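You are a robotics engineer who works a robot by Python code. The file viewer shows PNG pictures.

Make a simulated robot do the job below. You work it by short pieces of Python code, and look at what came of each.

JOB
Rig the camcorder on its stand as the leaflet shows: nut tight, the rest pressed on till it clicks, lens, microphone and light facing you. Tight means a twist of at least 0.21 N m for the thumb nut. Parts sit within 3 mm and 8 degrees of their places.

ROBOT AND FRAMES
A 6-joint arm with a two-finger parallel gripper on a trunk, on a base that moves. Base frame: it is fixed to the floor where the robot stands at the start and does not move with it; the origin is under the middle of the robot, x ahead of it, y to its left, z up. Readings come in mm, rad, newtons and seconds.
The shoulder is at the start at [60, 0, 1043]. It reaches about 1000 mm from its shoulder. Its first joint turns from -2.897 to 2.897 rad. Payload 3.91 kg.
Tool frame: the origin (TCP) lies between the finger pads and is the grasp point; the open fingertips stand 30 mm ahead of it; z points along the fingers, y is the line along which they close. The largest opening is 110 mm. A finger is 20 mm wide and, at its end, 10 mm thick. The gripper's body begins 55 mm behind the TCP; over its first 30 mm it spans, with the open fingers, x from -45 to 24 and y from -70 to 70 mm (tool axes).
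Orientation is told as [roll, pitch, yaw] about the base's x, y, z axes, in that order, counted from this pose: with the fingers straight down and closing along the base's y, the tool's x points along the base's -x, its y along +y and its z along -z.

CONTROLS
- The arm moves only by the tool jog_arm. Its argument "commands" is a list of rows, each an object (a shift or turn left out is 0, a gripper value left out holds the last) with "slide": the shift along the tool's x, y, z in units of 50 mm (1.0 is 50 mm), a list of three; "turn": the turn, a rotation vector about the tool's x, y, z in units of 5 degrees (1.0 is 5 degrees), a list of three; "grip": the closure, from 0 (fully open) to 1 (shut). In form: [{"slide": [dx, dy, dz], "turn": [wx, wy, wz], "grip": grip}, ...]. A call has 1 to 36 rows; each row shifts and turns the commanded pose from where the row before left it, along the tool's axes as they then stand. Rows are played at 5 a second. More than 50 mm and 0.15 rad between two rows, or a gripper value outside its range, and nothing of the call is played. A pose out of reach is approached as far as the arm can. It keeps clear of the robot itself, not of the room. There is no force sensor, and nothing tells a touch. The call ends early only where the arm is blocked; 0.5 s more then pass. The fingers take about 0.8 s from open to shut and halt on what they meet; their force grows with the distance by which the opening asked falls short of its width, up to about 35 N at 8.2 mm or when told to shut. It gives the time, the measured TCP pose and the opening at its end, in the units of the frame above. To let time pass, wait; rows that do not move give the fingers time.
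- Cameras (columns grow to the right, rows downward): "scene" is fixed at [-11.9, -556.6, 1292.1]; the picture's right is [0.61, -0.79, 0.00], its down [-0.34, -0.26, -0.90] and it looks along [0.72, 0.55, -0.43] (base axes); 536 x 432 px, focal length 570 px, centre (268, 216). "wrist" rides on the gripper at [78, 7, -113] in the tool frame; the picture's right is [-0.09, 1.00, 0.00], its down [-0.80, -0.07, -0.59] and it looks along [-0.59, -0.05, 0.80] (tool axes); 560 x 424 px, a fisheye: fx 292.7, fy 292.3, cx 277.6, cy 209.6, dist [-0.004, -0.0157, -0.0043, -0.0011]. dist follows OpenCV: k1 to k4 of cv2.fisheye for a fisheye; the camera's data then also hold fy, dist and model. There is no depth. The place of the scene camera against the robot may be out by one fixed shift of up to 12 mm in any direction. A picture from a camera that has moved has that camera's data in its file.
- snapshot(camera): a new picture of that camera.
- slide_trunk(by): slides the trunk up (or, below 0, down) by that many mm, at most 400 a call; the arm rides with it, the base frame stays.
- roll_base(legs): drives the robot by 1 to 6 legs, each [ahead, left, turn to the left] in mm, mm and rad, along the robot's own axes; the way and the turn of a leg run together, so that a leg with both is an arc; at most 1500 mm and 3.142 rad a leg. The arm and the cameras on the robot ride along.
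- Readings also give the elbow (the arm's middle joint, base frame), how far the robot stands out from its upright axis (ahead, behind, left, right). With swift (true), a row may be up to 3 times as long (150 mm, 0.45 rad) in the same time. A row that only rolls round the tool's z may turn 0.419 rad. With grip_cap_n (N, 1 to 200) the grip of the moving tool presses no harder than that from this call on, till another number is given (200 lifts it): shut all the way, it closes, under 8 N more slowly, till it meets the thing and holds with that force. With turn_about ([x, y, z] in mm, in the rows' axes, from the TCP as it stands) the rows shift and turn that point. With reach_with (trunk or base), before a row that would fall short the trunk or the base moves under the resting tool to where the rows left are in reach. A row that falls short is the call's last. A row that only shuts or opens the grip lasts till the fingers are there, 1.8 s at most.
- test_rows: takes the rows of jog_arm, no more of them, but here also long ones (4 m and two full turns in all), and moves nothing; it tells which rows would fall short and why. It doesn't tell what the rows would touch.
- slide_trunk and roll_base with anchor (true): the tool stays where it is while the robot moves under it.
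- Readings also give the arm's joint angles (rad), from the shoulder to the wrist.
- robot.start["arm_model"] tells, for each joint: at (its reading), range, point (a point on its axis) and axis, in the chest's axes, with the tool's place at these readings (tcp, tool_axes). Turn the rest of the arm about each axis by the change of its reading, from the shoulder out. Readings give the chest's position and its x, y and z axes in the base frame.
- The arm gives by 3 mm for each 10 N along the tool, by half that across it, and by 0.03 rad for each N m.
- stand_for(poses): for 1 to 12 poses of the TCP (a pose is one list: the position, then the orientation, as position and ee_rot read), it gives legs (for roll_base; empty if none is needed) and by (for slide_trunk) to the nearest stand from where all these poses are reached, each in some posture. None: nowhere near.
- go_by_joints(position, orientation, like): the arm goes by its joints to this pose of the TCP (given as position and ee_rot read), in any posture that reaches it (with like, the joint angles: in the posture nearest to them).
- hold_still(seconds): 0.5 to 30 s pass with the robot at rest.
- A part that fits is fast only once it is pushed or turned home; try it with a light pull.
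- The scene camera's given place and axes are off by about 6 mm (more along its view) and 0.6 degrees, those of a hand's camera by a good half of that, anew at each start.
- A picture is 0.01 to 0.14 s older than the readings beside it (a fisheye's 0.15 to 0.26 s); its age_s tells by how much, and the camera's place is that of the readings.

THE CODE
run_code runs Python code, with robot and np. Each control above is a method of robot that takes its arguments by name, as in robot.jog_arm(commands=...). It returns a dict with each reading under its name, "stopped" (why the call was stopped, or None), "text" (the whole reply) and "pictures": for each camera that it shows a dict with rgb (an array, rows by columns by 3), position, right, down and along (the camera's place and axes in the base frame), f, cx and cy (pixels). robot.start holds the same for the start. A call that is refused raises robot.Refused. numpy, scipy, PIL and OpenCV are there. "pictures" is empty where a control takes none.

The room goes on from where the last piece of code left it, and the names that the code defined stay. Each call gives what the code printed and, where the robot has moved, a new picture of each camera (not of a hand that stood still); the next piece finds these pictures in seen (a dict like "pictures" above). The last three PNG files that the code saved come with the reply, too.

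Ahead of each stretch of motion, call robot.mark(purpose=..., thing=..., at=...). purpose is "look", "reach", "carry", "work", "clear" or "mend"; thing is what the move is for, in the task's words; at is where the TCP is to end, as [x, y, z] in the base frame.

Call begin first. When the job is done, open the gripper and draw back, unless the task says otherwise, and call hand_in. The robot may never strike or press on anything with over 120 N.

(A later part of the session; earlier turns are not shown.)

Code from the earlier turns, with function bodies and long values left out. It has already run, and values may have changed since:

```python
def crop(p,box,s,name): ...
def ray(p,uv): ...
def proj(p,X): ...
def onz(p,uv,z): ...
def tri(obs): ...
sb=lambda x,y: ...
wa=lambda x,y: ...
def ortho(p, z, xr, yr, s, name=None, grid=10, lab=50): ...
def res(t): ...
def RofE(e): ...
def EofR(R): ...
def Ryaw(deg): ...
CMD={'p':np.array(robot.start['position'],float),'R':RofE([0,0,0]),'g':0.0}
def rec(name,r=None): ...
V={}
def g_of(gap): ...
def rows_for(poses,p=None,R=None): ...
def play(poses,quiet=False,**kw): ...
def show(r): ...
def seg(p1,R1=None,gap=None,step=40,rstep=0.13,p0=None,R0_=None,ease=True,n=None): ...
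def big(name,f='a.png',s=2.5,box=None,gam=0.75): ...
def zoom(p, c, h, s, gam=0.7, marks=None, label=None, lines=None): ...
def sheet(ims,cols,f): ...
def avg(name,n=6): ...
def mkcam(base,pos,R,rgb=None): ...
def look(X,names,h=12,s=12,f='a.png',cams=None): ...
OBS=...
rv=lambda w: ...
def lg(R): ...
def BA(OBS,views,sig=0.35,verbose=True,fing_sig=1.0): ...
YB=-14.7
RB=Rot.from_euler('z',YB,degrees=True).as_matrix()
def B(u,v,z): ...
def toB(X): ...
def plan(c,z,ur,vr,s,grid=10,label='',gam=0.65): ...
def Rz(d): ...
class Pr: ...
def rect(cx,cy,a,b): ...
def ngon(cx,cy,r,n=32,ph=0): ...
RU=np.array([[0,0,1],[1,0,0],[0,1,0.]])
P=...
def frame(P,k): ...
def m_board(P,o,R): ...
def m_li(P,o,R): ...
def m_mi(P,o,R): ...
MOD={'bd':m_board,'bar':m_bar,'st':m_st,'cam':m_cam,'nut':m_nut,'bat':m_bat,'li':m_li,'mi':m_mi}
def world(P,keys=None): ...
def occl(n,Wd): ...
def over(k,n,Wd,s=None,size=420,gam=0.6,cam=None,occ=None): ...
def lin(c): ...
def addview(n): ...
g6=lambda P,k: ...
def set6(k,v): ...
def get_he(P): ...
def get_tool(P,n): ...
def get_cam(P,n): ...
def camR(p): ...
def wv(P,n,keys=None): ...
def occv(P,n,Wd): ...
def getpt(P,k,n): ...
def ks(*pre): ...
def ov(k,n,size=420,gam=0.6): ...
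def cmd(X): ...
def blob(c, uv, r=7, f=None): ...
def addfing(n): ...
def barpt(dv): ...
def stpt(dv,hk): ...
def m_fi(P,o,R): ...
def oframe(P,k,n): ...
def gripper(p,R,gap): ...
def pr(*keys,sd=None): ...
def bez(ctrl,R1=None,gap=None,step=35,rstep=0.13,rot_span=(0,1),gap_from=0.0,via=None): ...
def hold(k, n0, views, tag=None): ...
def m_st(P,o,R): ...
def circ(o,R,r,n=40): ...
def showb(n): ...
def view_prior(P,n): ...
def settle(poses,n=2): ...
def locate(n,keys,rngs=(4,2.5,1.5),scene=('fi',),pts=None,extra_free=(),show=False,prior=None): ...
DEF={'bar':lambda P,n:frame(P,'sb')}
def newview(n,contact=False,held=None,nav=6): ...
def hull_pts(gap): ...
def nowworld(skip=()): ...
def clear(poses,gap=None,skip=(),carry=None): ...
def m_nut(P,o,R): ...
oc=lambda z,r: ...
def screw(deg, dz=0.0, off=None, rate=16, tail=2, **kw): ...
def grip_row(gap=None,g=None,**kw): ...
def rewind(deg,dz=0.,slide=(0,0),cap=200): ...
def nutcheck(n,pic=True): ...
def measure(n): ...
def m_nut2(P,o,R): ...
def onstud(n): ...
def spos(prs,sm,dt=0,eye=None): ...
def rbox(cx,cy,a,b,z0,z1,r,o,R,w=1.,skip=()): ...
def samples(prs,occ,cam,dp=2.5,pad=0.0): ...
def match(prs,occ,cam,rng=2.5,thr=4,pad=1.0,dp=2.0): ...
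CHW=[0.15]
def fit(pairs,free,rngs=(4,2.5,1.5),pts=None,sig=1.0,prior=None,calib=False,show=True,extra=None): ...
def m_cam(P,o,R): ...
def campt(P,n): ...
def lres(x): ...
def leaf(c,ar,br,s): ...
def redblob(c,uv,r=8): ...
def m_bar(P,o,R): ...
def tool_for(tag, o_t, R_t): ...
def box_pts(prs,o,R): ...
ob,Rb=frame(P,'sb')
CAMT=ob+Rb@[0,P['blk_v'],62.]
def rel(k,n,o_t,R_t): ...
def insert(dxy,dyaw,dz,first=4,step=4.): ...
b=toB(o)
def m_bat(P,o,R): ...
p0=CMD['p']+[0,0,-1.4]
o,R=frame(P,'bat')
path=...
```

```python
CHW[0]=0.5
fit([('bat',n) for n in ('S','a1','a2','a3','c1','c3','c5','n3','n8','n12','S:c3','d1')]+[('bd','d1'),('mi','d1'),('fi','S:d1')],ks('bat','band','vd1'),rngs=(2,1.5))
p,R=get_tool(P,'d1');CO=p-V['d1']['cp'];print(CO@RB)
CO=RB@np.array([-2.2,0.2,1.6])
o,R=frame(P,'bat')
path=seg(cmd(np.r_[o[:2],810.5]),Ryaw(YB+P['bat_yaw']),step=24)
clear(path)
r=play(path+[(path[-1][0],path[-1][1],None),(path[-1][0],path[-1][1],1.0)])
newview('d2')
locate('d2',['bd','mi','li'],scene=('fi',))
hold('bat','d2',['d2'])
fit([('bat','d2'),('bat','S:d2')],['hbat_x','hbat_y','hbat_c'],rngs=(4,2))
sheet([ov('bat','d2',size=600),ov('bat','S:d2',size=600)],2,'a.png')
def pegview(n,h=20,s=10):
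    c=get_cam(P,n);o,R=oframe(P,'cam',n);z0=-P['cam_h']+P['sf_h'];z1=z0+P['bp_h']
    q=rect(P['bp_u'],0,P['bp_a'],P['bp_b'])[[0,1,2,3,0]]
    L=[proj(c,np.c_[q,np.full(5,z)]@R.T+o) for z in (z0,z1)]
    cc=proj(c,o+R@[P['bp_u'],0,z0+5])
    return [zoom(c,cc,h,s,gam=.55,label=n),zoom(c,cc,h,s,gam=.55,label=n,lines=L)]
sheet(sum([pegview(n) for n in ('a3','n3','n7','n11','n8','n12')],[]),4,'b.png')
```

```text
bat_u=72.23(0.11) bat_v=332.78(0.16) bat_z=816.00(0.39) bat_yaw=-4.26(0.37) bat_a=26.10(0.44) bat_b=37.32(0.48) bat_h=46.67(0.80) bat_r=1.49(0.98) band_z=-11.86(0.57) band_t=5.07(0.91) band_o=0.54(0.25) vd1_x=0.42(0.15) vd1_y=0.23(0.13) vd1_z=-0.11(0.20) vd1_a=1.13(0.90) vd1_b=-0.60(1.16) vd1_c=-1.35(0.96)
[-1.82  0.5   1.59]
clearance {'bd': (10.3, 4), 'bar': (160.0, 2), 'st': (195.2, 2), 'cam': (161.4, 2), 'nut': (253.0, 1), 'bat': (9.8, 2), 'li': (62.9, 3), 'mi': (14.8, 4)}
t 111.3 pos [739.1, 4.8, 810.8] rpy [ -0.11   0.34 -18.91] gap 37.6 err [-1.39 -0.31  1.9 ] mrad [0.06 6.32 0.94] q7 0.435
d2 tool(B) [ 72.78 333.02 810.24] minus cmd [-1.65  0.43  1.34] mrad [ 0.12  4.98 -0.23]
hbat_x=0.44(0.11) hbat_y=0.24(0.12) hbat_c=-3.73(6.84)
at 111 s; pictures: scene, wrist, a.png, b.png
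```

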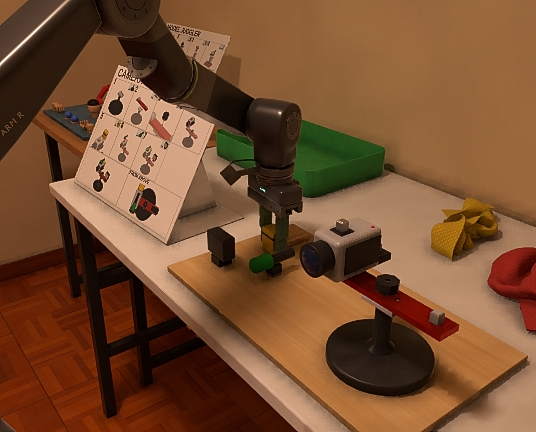

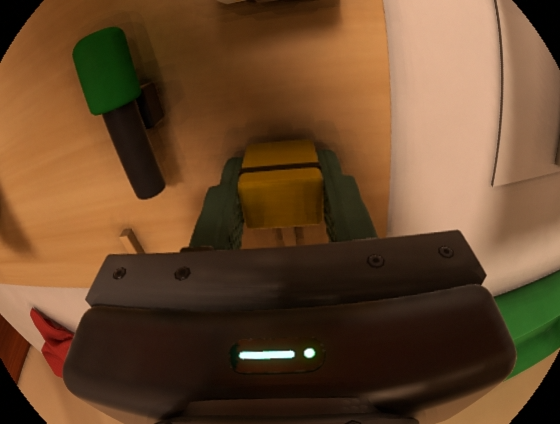

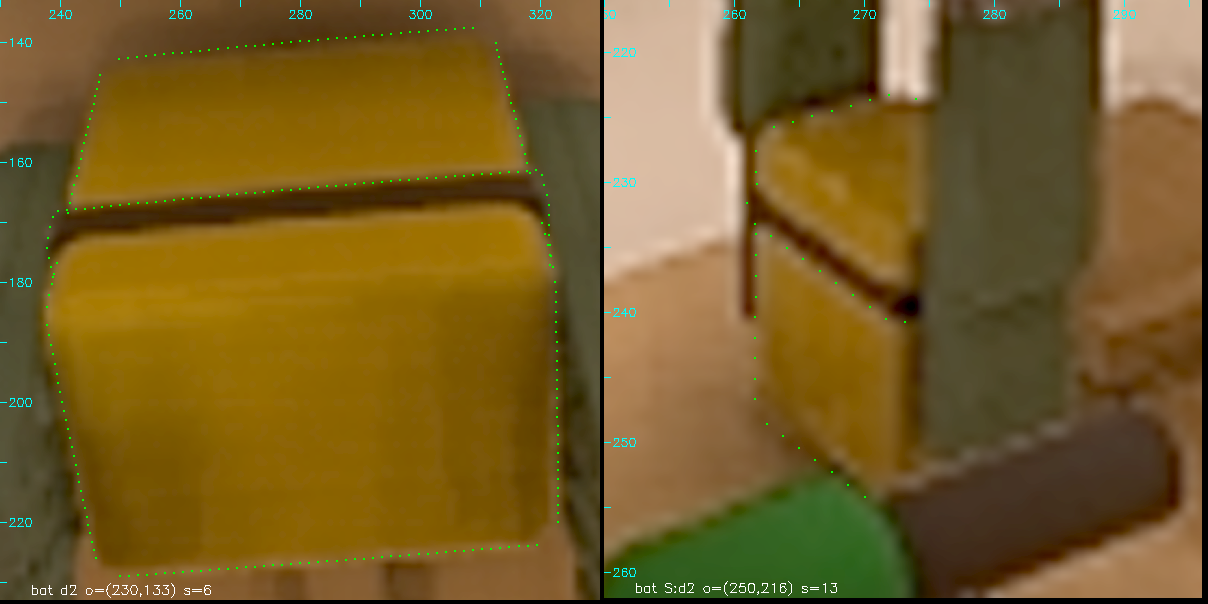

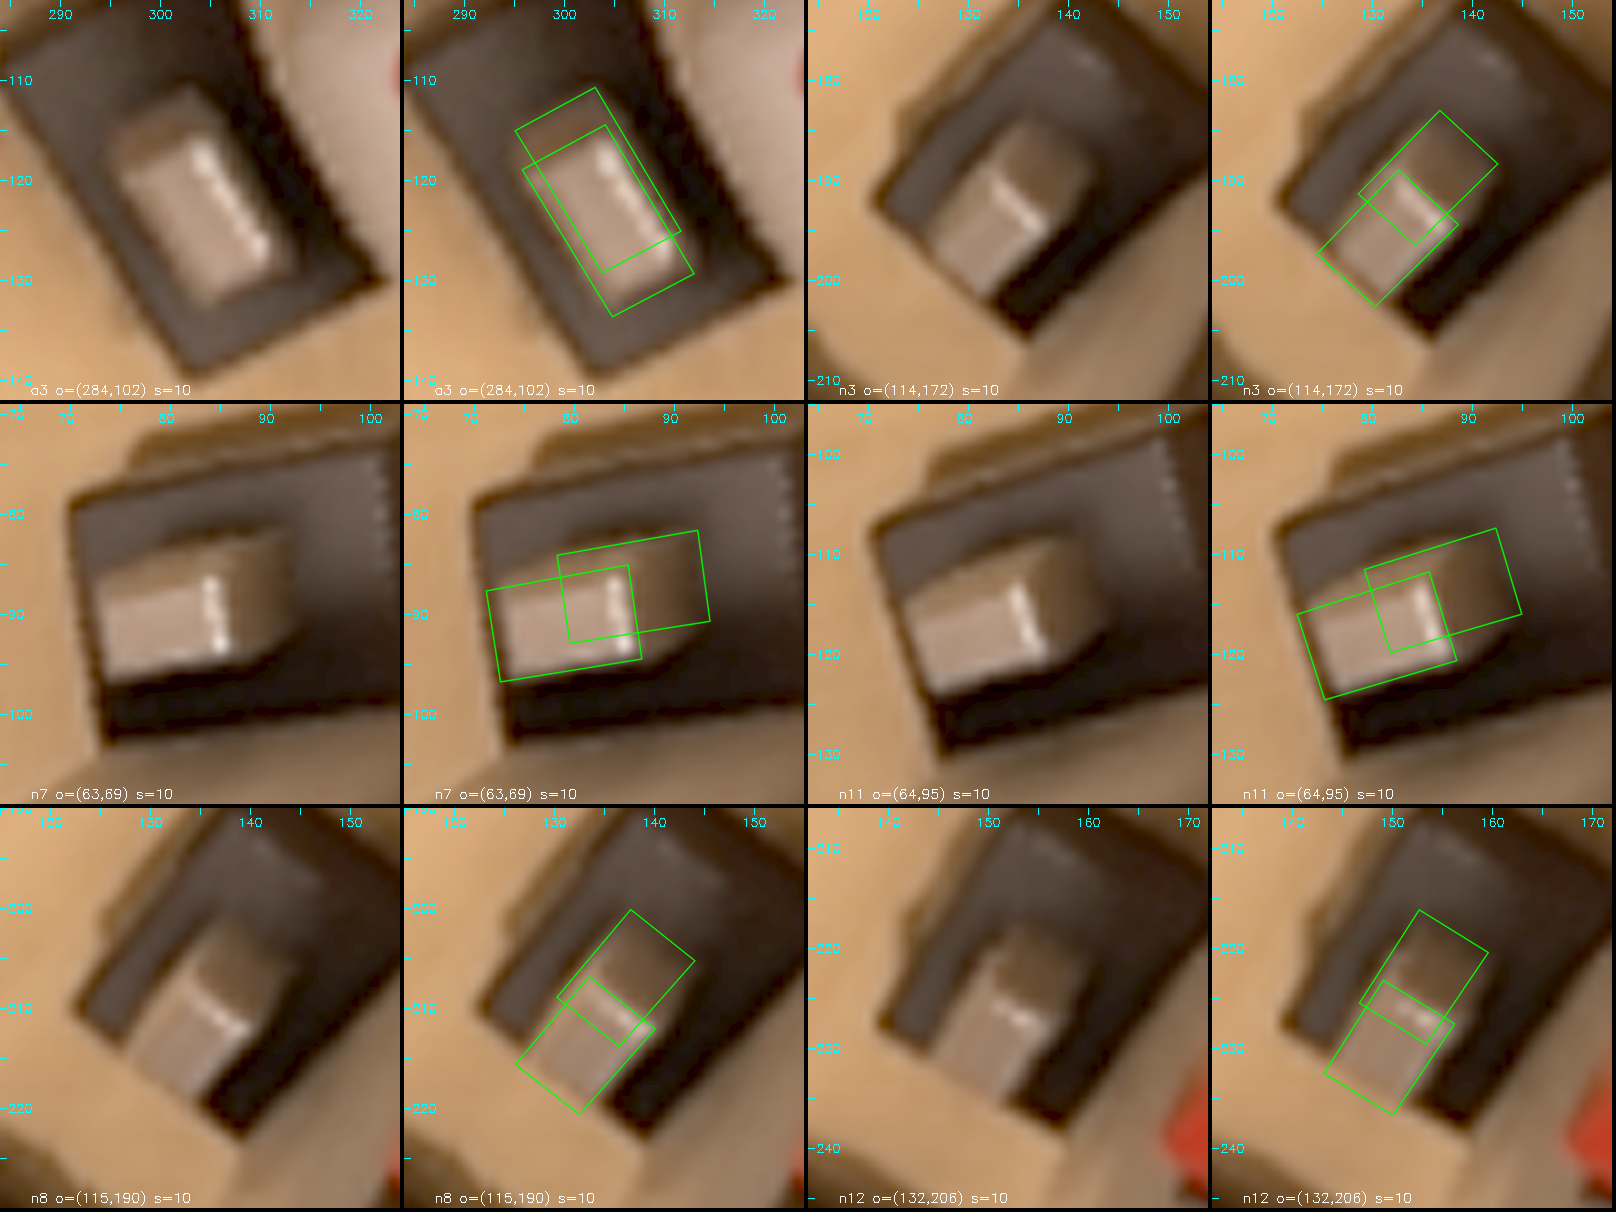

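```python
CHW[0]=0.3
P['bp_u']=57.05
def bat_target():
    o,R=frame(P,'sc2');return o+R@[P['bp_u'],0,-62+12+46.],R
BT,BR_=bat_target()
pt,Rt=tool_for('hbat',BT+RB@[2.0,0,23],BR_)
robot.mark(purpose='carry',thing='battery',at=(pt-RB@[2,0,23]).tolist())
CO=RB@np.array([-1.1,-0.6,1.2])
p0=CMD['p']
path=bez([p0+[0,0,140],cmd(pt+RB@[25,110,75]),cmd(pt+RB@[12,0,60]),cmd(pt)],R1=Rt,step=44)
cp=np.array([[x,y,z] for x in (-13.5,0,13.5) for y in (-19,-10,0,10,19) for z in (-6,10,25,40.3)])
clear(path,gap=38,skip=('bat',),carry=cp)
r=play(settle(path))
newview('d3',held={'bat':'hbat'})
locate('d3',['bd','st','bar','nut','cam','bat'],scene=('fi','bat'),extra_free=['hbat_x','hbat_y','hbat_z'],show=True)
rel('bat','d3',*bat_target())
sheet([ov('cam','d3',size=800),ov('bat','S:d3',size=800),ov('bat','d3',size=800),ov('cam','S:d3',size=800)],2,'b.png')
```

```text
clearance {'bd': (4.9, 1), 'bar': (31.0, 12), 'st': (45.1, 12), 'cam': (10.6, 12), 'nut': (48.5, 12), 'li': (64.6, 1), 'mi': (23.7, 1)}
t 114.3 pos [661.7, -242.5, 954.9] rpy [  0.06   0.06 -15.13] gap 37.6 err [ 0.11 -2.7   1.02] mrad [1.23 0.7  0.58] q7 -0.017
vd3_x=-1.32(0.08) vd3_y=1.49(0.09) vd3_z=0.33(0.15) vd3_a=2.41(0.66) vd3_b=-0.06(0.88) vd3_c=-2.07(0.70) hbat_x=0.34(0.19) hbat_y=0.14(0.11) hbat_z=-5.62(0.27)
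d3 tool(B) [ 59.4   74.19 955.23] minus cmd [-0.87 -1.48  1.35] mrad [ 3.35  1.55 -1.49]
bat minus target (B): pos [ 2.34 -1.   23.  ] deg [ 0.2  -0.2  -0.09]
at 114 s; pictures: scene, wrist, b.png
```

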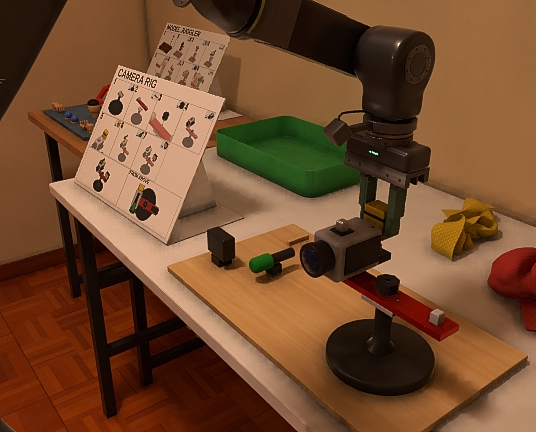

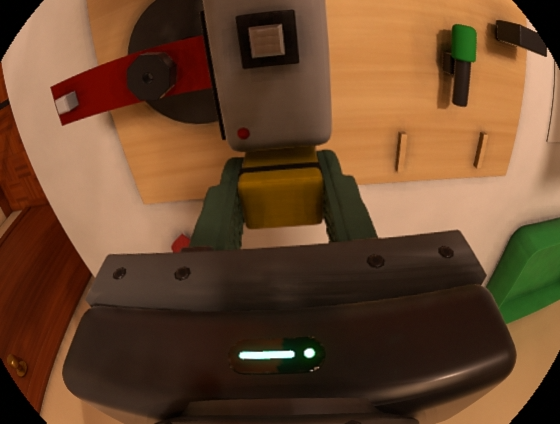

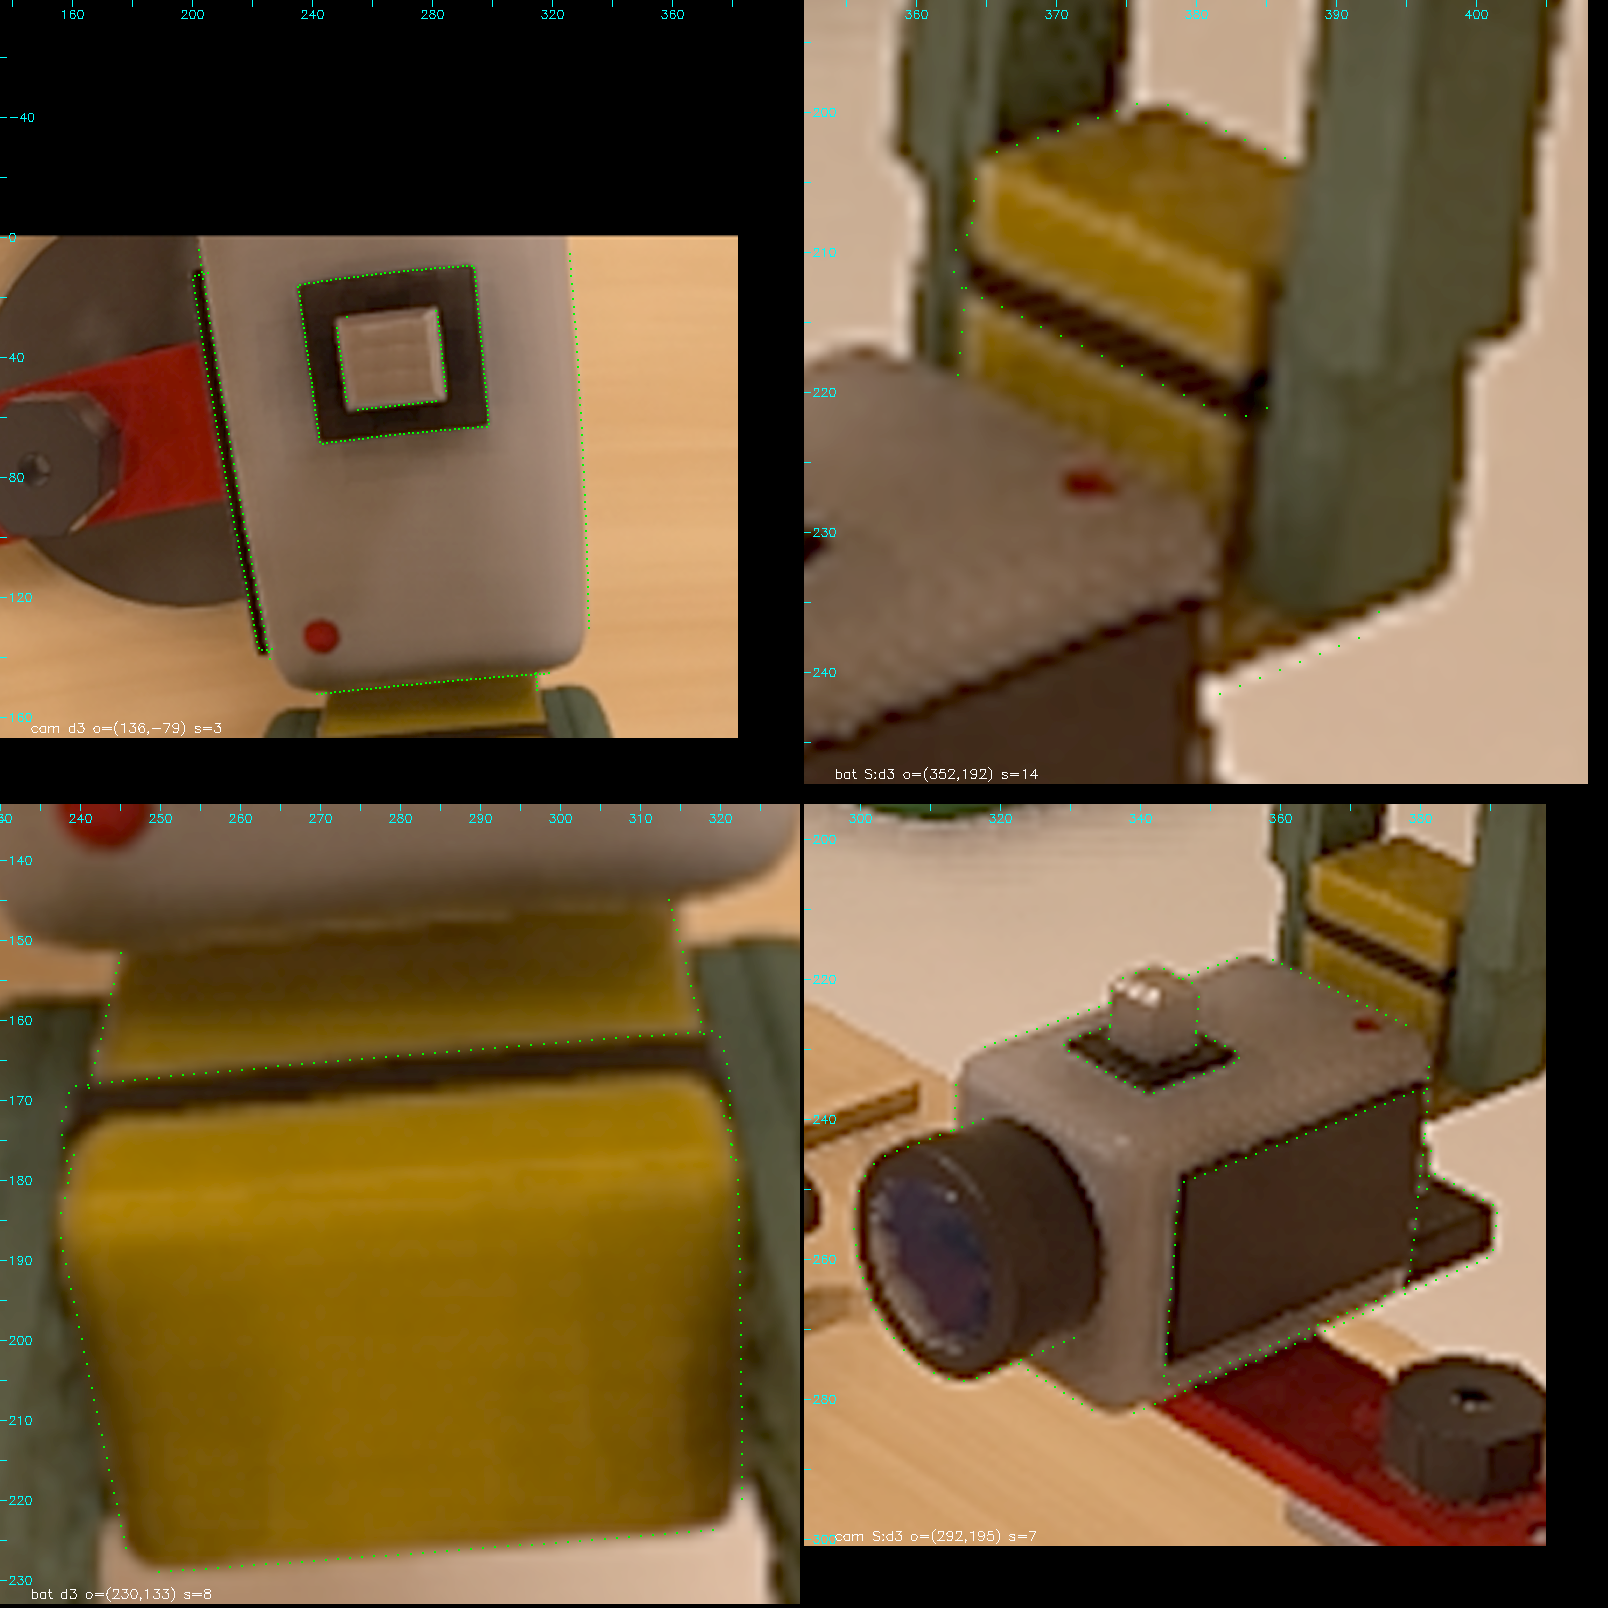

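```python
c=get_cam(P,'d3');OBS['red']['d3']=tuple(redblob(c,proj(c,getpt(P,'red','d3')),10))
P['bat_r']=2.5
fit([(k,'d3') for k in ('bd','st','bar','nut','cam','bat')]+[(k,'S:d3') for k in ('fi','bat','cam')]+[('cam','S:d1'),('cam','c7'),('bar','c7'),('bd','c7'),('st','c7'),('nut','c7'),('bat','d2'),('bat','d1')],ks('vd3','vc7','sc2')+['hbat_x','hbat_y','hbat_z','bat_h','bat_r','bat_a','bat_b','band_o','band_z'],pts={'red':{'d3':OBS['red']['d3']}},rngs=(2.5,1.5))
d,w=rel('bat','d3',*bat_target())
e=(d+np.cross(w,[0,0,-45]))@RB;print(e)
insert([-e[0],-e[1]],-np.degrees(w[2]),17.,first=5)
newview('d4',contact=True,held={'bat':'hbat'})
locate('d4',['bd','st','bar','nut','cam','bat'],scene=('fi','bat'),extra_free=['hbat_z'],show=True)
rel('bat','d4',*bat_target())
sheet([ov('bat','d4',size=700),ov('bat','S:d4',size=700)],2,'b.png')
```

```text
sc2_u=-0.33(0.14) sc2_v=75.70(0.13) sc2_z=941.79(0.19) sc2_yaw=-0.20(0.15) vc7_x=1.01(0.12) vc7_y=-0.50(0.15) vc7_z=0.65(0.16) vc7_a=1.75(0.67) vc7_b=-0.07(1.01) vc7_c=-1.85(0.87) vd3_x=-1.29(0.12) vd3_y=1.58(0.14) vd3_z=0.43(0.16) vd3_a=2.23(0.71) vd3_b=-0.00(0.94) vd3_c=-2.29(0.78) hbat_x=-0.06(0.25) hbat_y=0.12(0.08) hbat_z=-5.25(0.44) bat_h=44.89(0.75) bat_r=2.54(0.91) bat_a=27.29(0.70) bat_b=37.97(0.35) band_o=0.04(0.28) band_z=-12.12(0.45)
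bat minus target (B): pos [ 2.76 -1.11 22.78] deg [ 0.19 -0.2  -0.13]
[ 2.91 -0.96 22.78]
t 115.6 pos [657.3, -241.1, 938.3] rpy [  0.17   0.06 -15.13] gap 37.6 err [-1.72 -2.97  1.42] mrad [ 3.16  0.19 -1.64] q7 -0.017
vd4_x=0.50(0.08) vd4_y=1.83(0.09) vd4_z=0.55(0.15) vd4_a=1.72(0.65) vd4_b=-0.89(0.89) vd4_c=-1.42(0.71) hbat_z=-5.18(0.10)
d4 tool(B) [ 56.46  75.22 938.85] minus cmd [-0.89 -1.41  1.97] mrad [ 4.89  0.55 -3.06]
bat minus target (B): pos [-0.19 -0.19  6.24] deg [ 0.29 -0.25 -0.08]
at 116 s; pictures: scene, wrist, b.png
```

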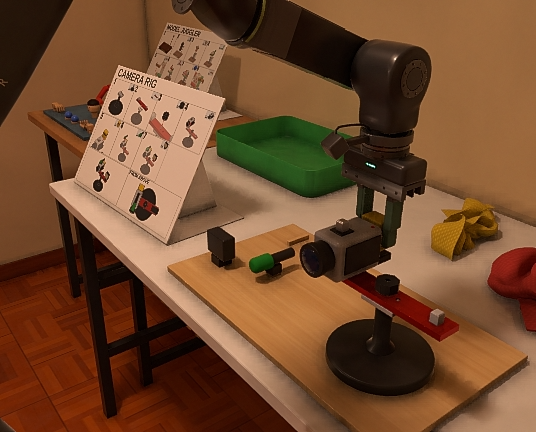

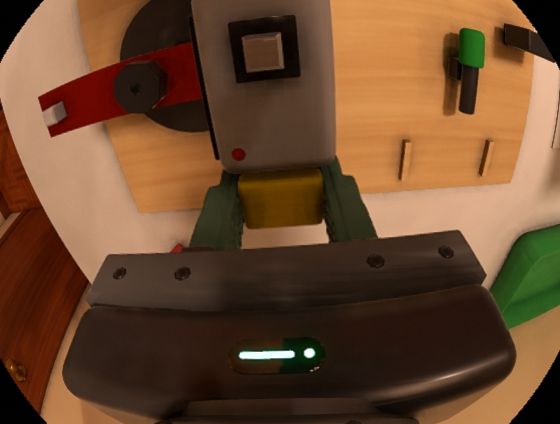

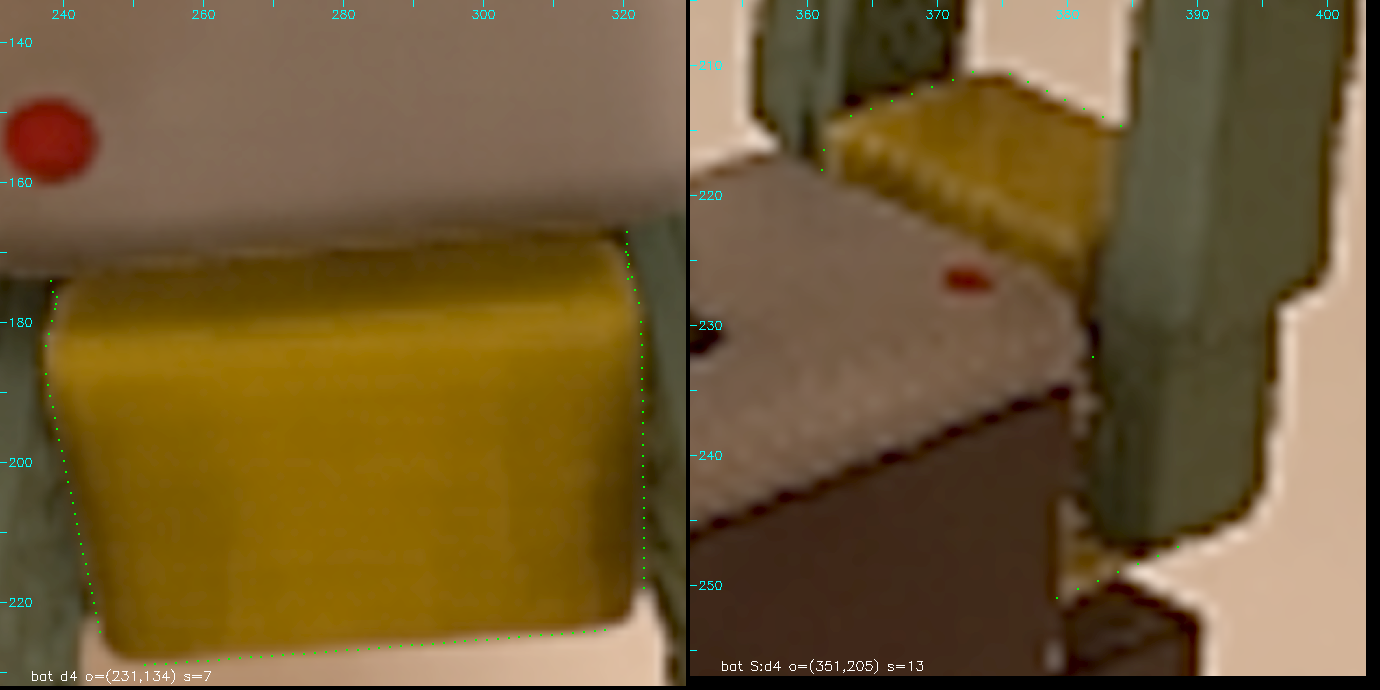

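```python
robot.mark(purpose='work',thing='battery',at=(pt-RB@[2,0,23]).tolist())
r=play(settle(seg(CMD['p']+[0,0,-13.5],step=3.5,ease=False)))
newview('d5',contact=True,held={'bat':'hbat'})
locate('d5',['bd','st','bar','nut','cam','bat'],scene=('fi','bat'),extra_free=['hbat_z'],show=True)
rel('bat','d5',*bat_target())
sheet([ov('cam','d5',size=700),ov('cam','S:d5',size=700),ov('bat','S:d5',size=700),ov('bar','S:d5',size=700)],2,'b.png')
```

```text
t 116.9 pos [658.7, -238.8, 932.0] rpy [  0.     0.17 -15.13] gap 37.6 err [-0.32 -0.67  8.62] mrad [ 0.78  2.9  -1.64] q7 -0.014
vd5_x=-0.72(0.07) vd5_y=-0.24(0.09) vd5_z=-0.08(0.14) vd5_a=0.66(0.64) vd5_b=-0.19(0.87) vd5_c=-1.37(0.69) hbat_z=-5.20(0.10)
d5 tool(B) [ 56.58  75.48 931.92] minus cmd [-0.77 -1.14  8.54] mrad [ 0.7   2.98 -3.  ]
bat minus target (B): pos [-0.06  0.1  -0.67] deg [ 0.05 -0.11 -0.07]
at 117 s; pictures: scene, wrist, b.png
```

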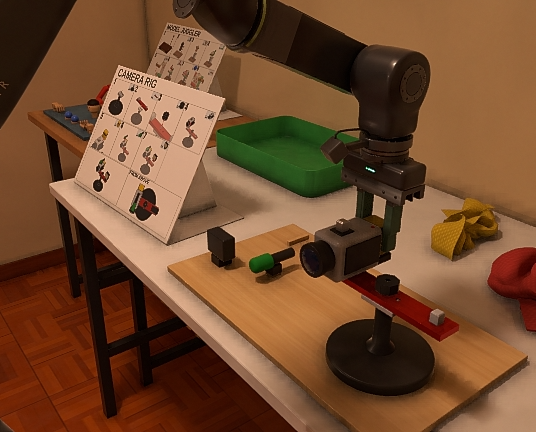

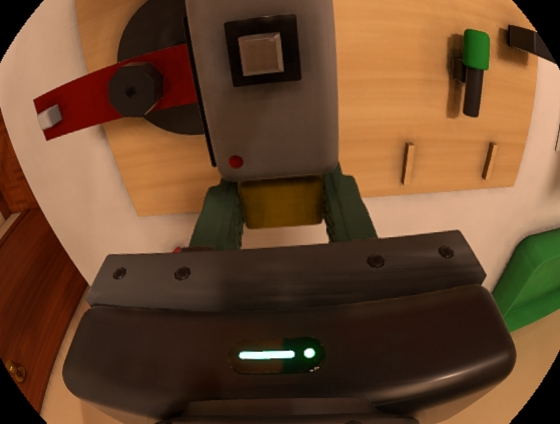

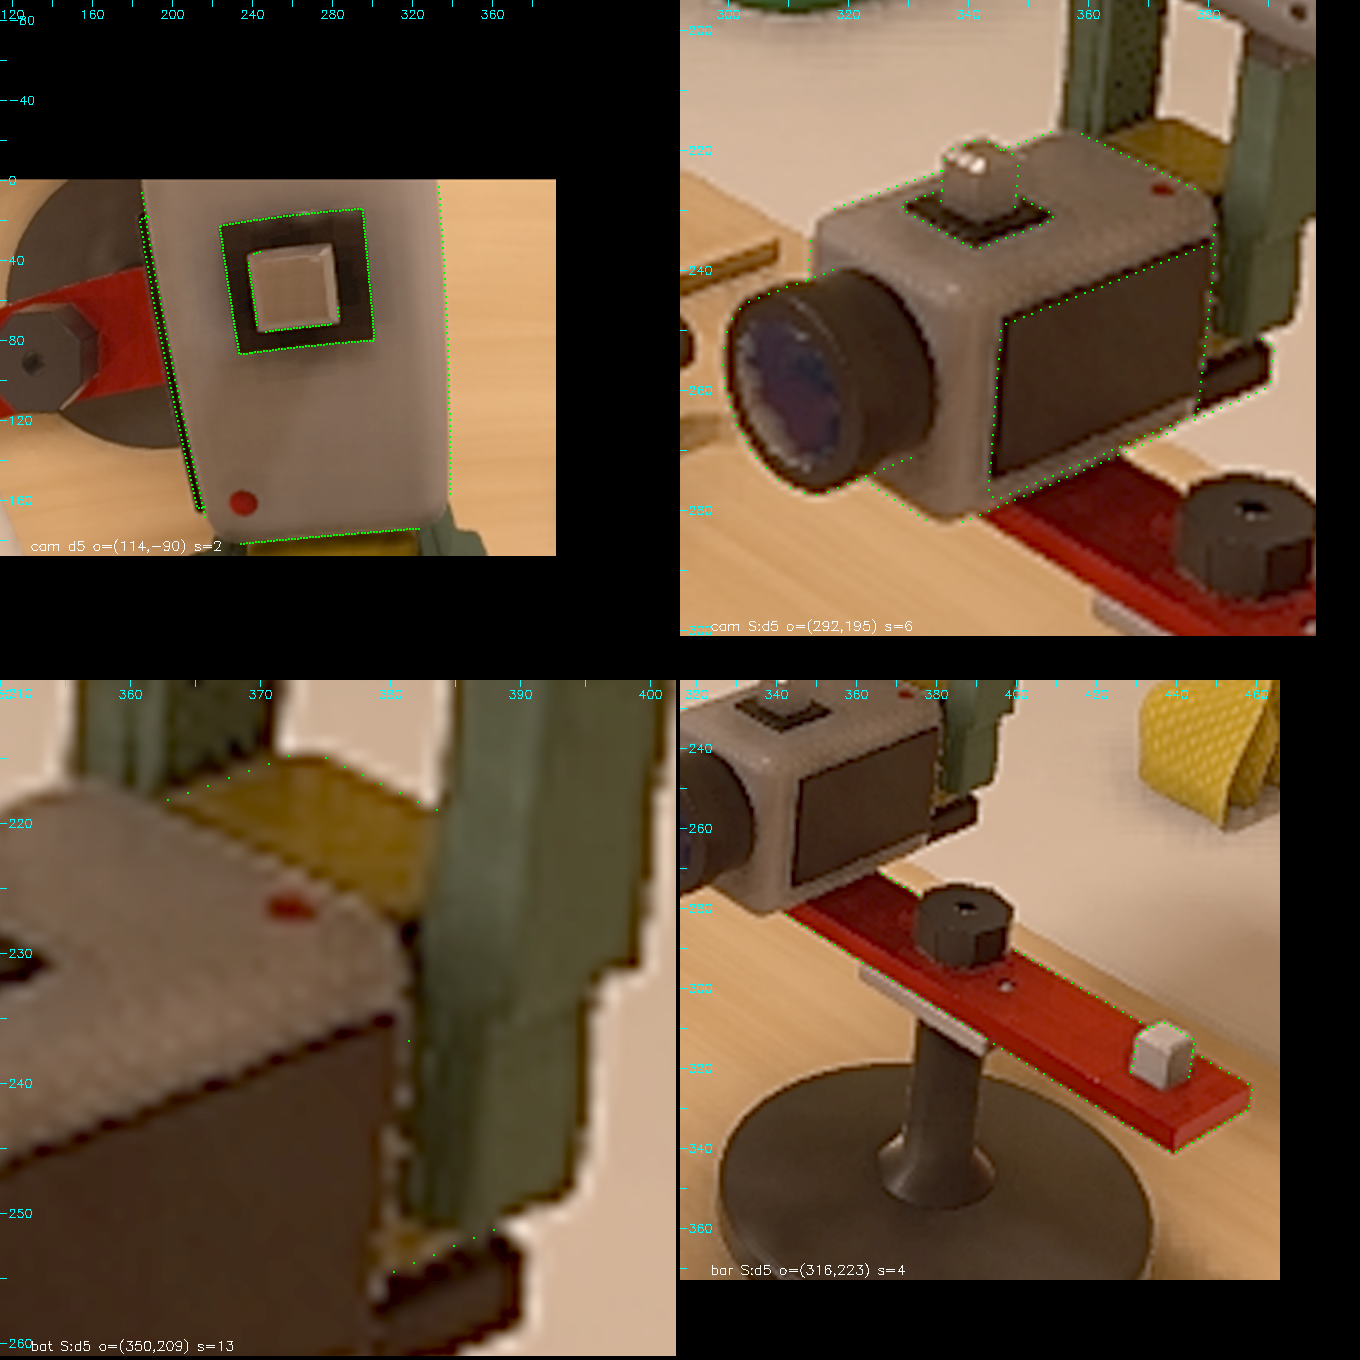

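```python
r=play(settle(seg(CMD['p']+[0,0,7.1+1.6],n=3,ease=False)))
newview('d6',contact=True,held={'bat':'hbat'})
locate('d6',['bd','st','bar','nut','cam','bat'],scene=('fi','bat'),extra_free=['hbat_z'],show=True)
rel('bat','d6',*bat_target());
# microphone model, from the pictures so far
P.update(mb_u=17.,mb_a=22.,mb_b=22.,mb_z=-9.,mb_h=21.,mf_c=3.)
def m_mi(P,o,R):
    f=Pr(ngon(0,0,P['mf_r']-P['mf_c']),P['mf_0']+P['mf_c'],P['mf_1']-P['mf_c'],o,R@RU,True,skip=('sil',),w=0.7);f.rad=P['mf_c']
    return [Pr(ngon(0,0,P['mi_r']),P['mf_1'],P['mi_e'],o,R@RU,True,skip=('sil','bot')),f,Pr(rect(P['mb_u'],0,P['mb_a'],P['mb_b']),P['mb_z']-P['mb_h'],P['mb_z'],o,R,skip=('sil',))]
MOD['mi']=m_mi
mv=('S:d1','S:c3','a3','d1','d2','n1','n7','n11','c3','d5','n3','a2')
fit([('mi',n) for n in mv],['mb_u','mb_a','mb_b','mb_z','mb_h'],rngs=(3,2))
fit([('mi',n) for n in mv],[k for k in ks('mi','mf','mb') if k!='mi_u'],rngs=(2,1.5))
sheet([ov('mi',n,size=420,gam=.5) for n in mv],4,'a.png')
```

```text
t 118.1 pos [658.7, -238.9, 932.1] rpy [  0.06   0.17 -15.13] gap 37.6 err [-0.32 -0.77  0.02] mrad [ 1.75  2.64 -1.64] q7 -0.016
vd6_x=-0.70(0.07) vd6_y=-0.29(0.09) vd6_z=-0.11(0.14) vd6_a=1.44(0.65) vd6_b=-0.52(0.87) vd6_c=-1.69(0.69) hbat_z=-5.20(0.10)
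d6 tool(B) [ 56.63  75.35 931.99] minus cmd [-0.73 -1.28 -0.09] mrad [ 2.55  2.86 -3.33]
bat minus target (B): pos [-0.01 -0.05 -0.6 ] deg [ 0.16 -0.12 -0.09]
mb_u=18.42(0.26) mb_a=19.15(0.58) mb_b=22.44(0.95) mb_z=-7.32(1.33) mb_h=21.56(1.46)
mi_v=264.76(0.09) mi_z=800.75(0.08) mi_yaw=-0.13(0.14) mi_r=8.56(0.06) mi_e=59.73(0.10) mf_r=13.39(0.11) mf_0=-27.05(0.27) mf_1=11.16(0.35) mb_a=19.73(0.59) mb_b=20.94(0.89) mb_z=-8.05(1.26) mb_h=20.82(1.42) mb_u=18.66(0.28) mf_c=6.02(0.84)
at 118 s; pictures: scene, wrist, a.png
```

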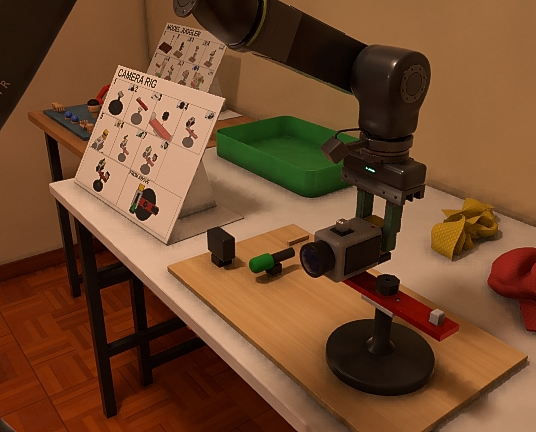

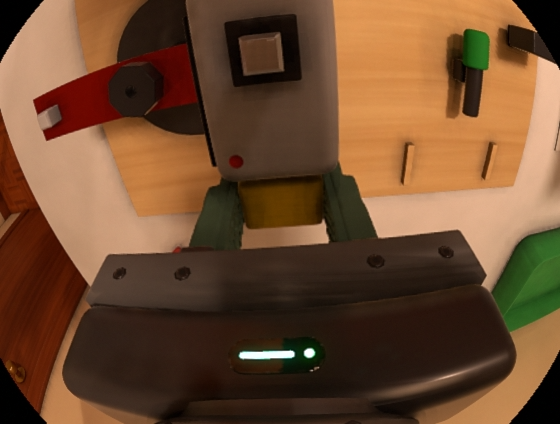

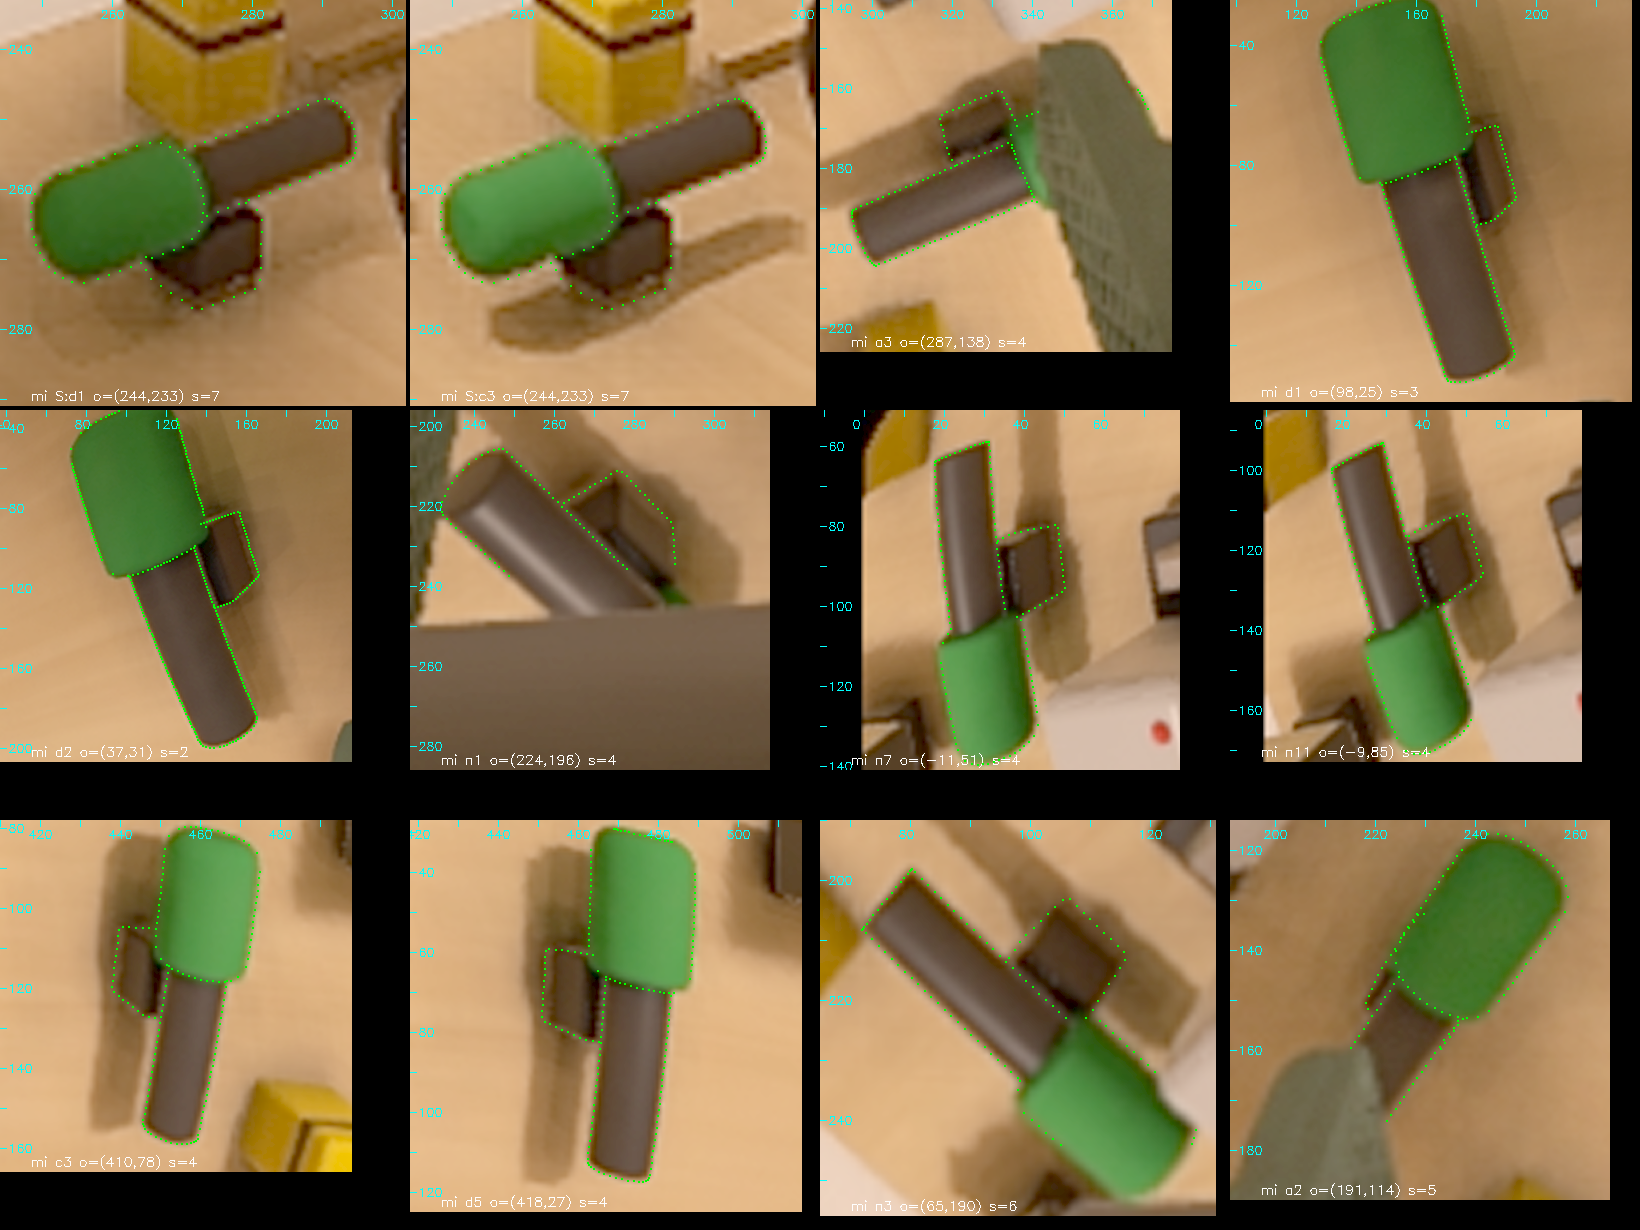

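```python
o,R=oframe(P,'bat','d6');b=toB(o)
P.update(sbt_u=b[0],sbt_v=b[1],sbt_z=b[2],sbt_yaw=np.degrees(lg(RB.T@R)[2]))
DEF['bat']=lambda P,n:frame(P,'sbt')
robot.mark(purpose='clear',thing='battery',at=B(57,76,990).tolist())
p0=CMD['p']+[0,0,-1.5]
r=play([(p0,CMD['R'],None),(p0,CMD['R'],g_of(52))])
CO=RB@np.array([-1.5,0.1,1.3])
o,R=frame(P,'mi');G=o+R@[22.8,0,0]
path=bez([p0+RB@[0,0,100],p0+RB@[10,10,85],cmd(np.r_[G[:2],1020]),cmd(np.r_[G[:2],868])],R1=Ryaw(YB+P['mi_yaw']),gap=44,step=42,rot_span=(0.35,0.9),gap_from=0.5)
clear(path);print(len(path),[toB(q[0]).round().tolist() for q in path])
robot.mark(purpose='reach',thing='microphone',at=np.r_[G[:2],804.5].tolist())
r=play(settle(path))
newview('m1')
CHW[0]=0.2
locate('m1',['bd','li','mi','cam','bar','st'],scene=('fi',))
big('m1',box=(0,0,560,280),gam=0.6)
sheet([ov('mi','m1',size=600),ov('bat','S:m1',size=600),ov('li','m1',size=600)],3,'b.png')
```

```text
t 119.0 pos [659.0, -238.9, 932.4] rpy [  0.06   0.23 -14.61] gap 52.7 err [-0.02 -0.77  1.82] mrad [1.99 3.61 7.36] q7 -0.024
clearance {'bd': (67.8, 11), 'bar': (28.2, 1), 'st': (37.2, 1), 'cam': (10.8, 1), 'nut': (43.0, 1), 'bat': (5.0, 2), 'li': (34.3, 11), 'mi': (34.7, 11)}
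11 [[57.0, 77.0, 946.0], [58.0, 79.0, 970.0], [58.0, 91.0, 997.0], [54.0, 124.0, 1007.0], [47.0, 161.0, 1000.0], [41.0, 197.0, 985.0], [34.0, 227.0, 962.0], [30.0, 248.0, 934.0], [27.0, 260.0, 906.0], [26.0, 264.0, 882.0], [26.0, 265.0, 867.0]]
t 121.8 pos [675.5, -48.6, 869.0] rpy [  0.     0.23 -14.61] gap 43.5 err [-0.83 -0.27  2.3 ] mrad [1.02 3.87 3.87] q7 0.281
m1 tool(B) [ 23.74 264.42 867.92] minus cmd [-2.19 -0.19  1.22] mrad [1.8  3.39 1.37]
at 122 s; pictures: scene, wrist, a.png, b.png
```

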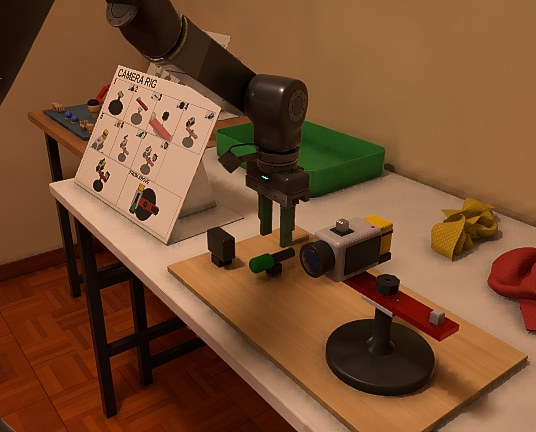

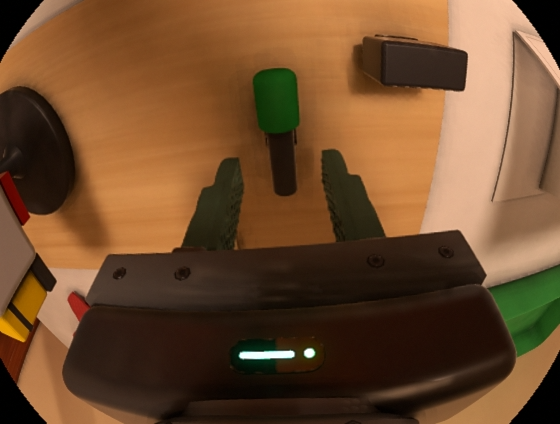

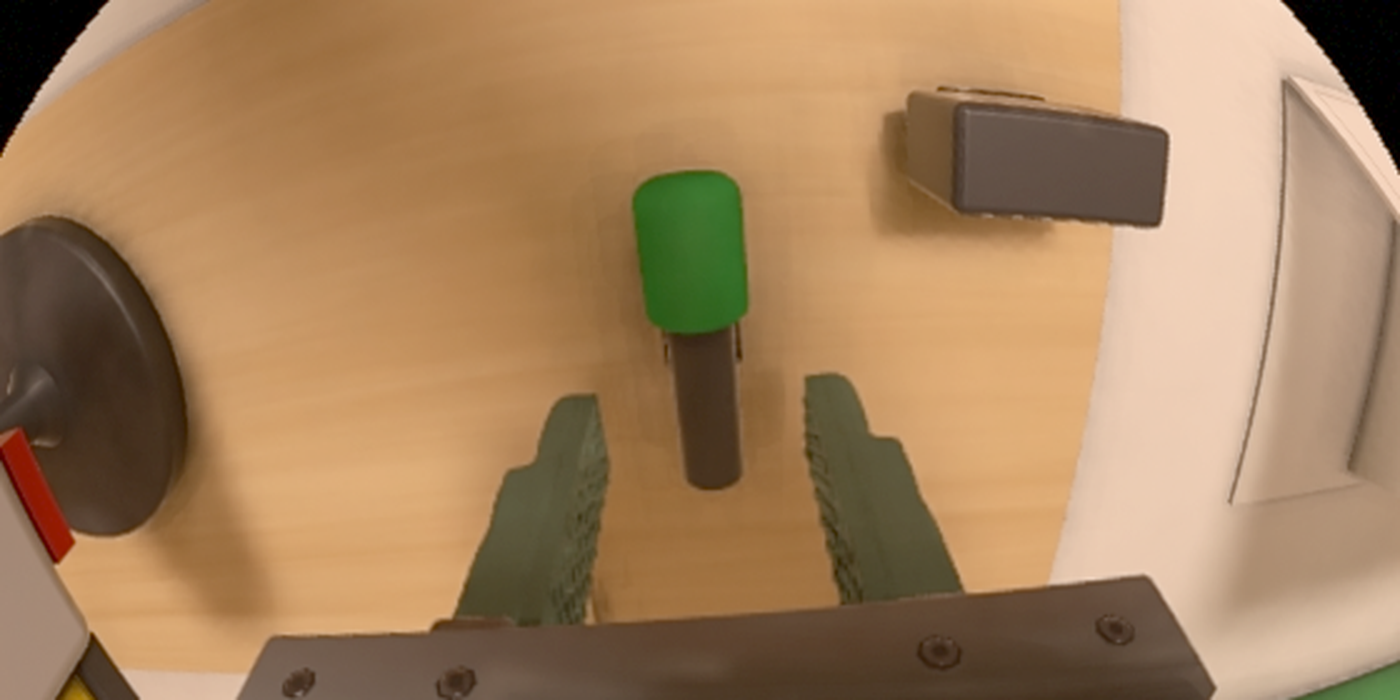

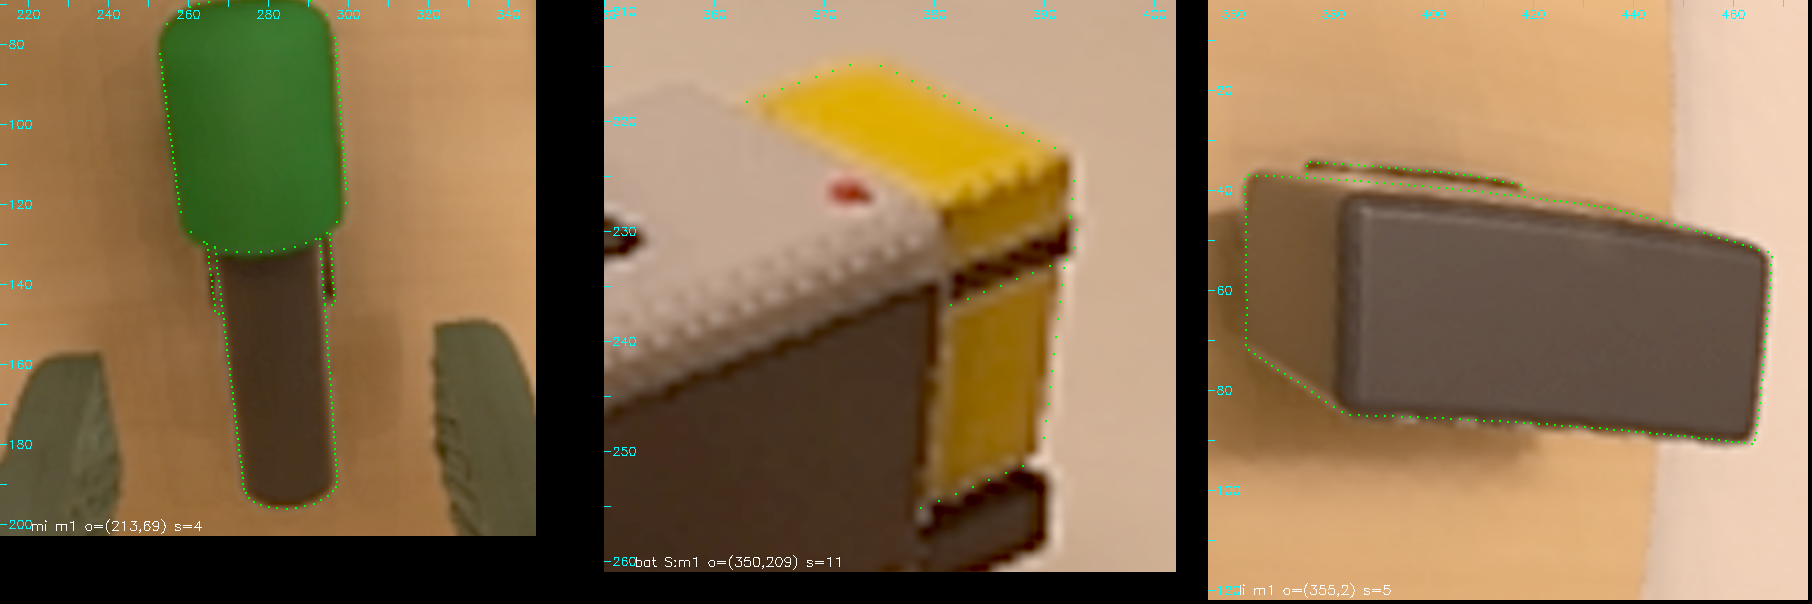

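```python
CO=RB@np.array([-2.0,-0.1,1.3])
path=seg(cmd(np.r_[G[:2],804.3]),Ryaw(YB+P['mi_yaw']-0.1),step=24)
clear(path)
r=play(path+[(path[-1][0],path[-1][1],None),(path[-1][0],path[-1][1],1.0)])
newview('m2')
locate('m2',['bd','li','st'],scene=('fi',))
hold('mi','m2',['m2'])
fit([('mi','m2'),('mi','S:m2')],['hmi_x','hmi_y','hmi_c'],rngs=(4,2))
sheet([ov('mi','m2',size=700),ov('mi','S:m2',size=700)],2,'a.png')
```

```text
clearance {'bd': (4.1, 4), 'bar': (94.8, 2), 'st': (121.4, 2), 'cam': (96.1, 2), 'nut': (174.5, 1), 'bat': (99.8, 1), 'li': (29.6, 4), 'mi': (11.4, 3)}
t 123.9 pos [676.0, -48.6, 805.4] rpy [  0.     0.34 -14.61] gap 21.1 err [-0.87 -0.33  2.4 ] mrad [1.53 5.8  5.62] q7 0.281
m2 tool(B) [ 25.22 264.41 804.26] minus cmd [-1.21 -0.4   1.26] mrad [1.54 4.6  3.46]
hmi_x=24.00(0.18) hmi_y=-0.08(0.11) hmi_c=0.48(3.60)
at 124 s; pictures: scene, wrist, a.png
```

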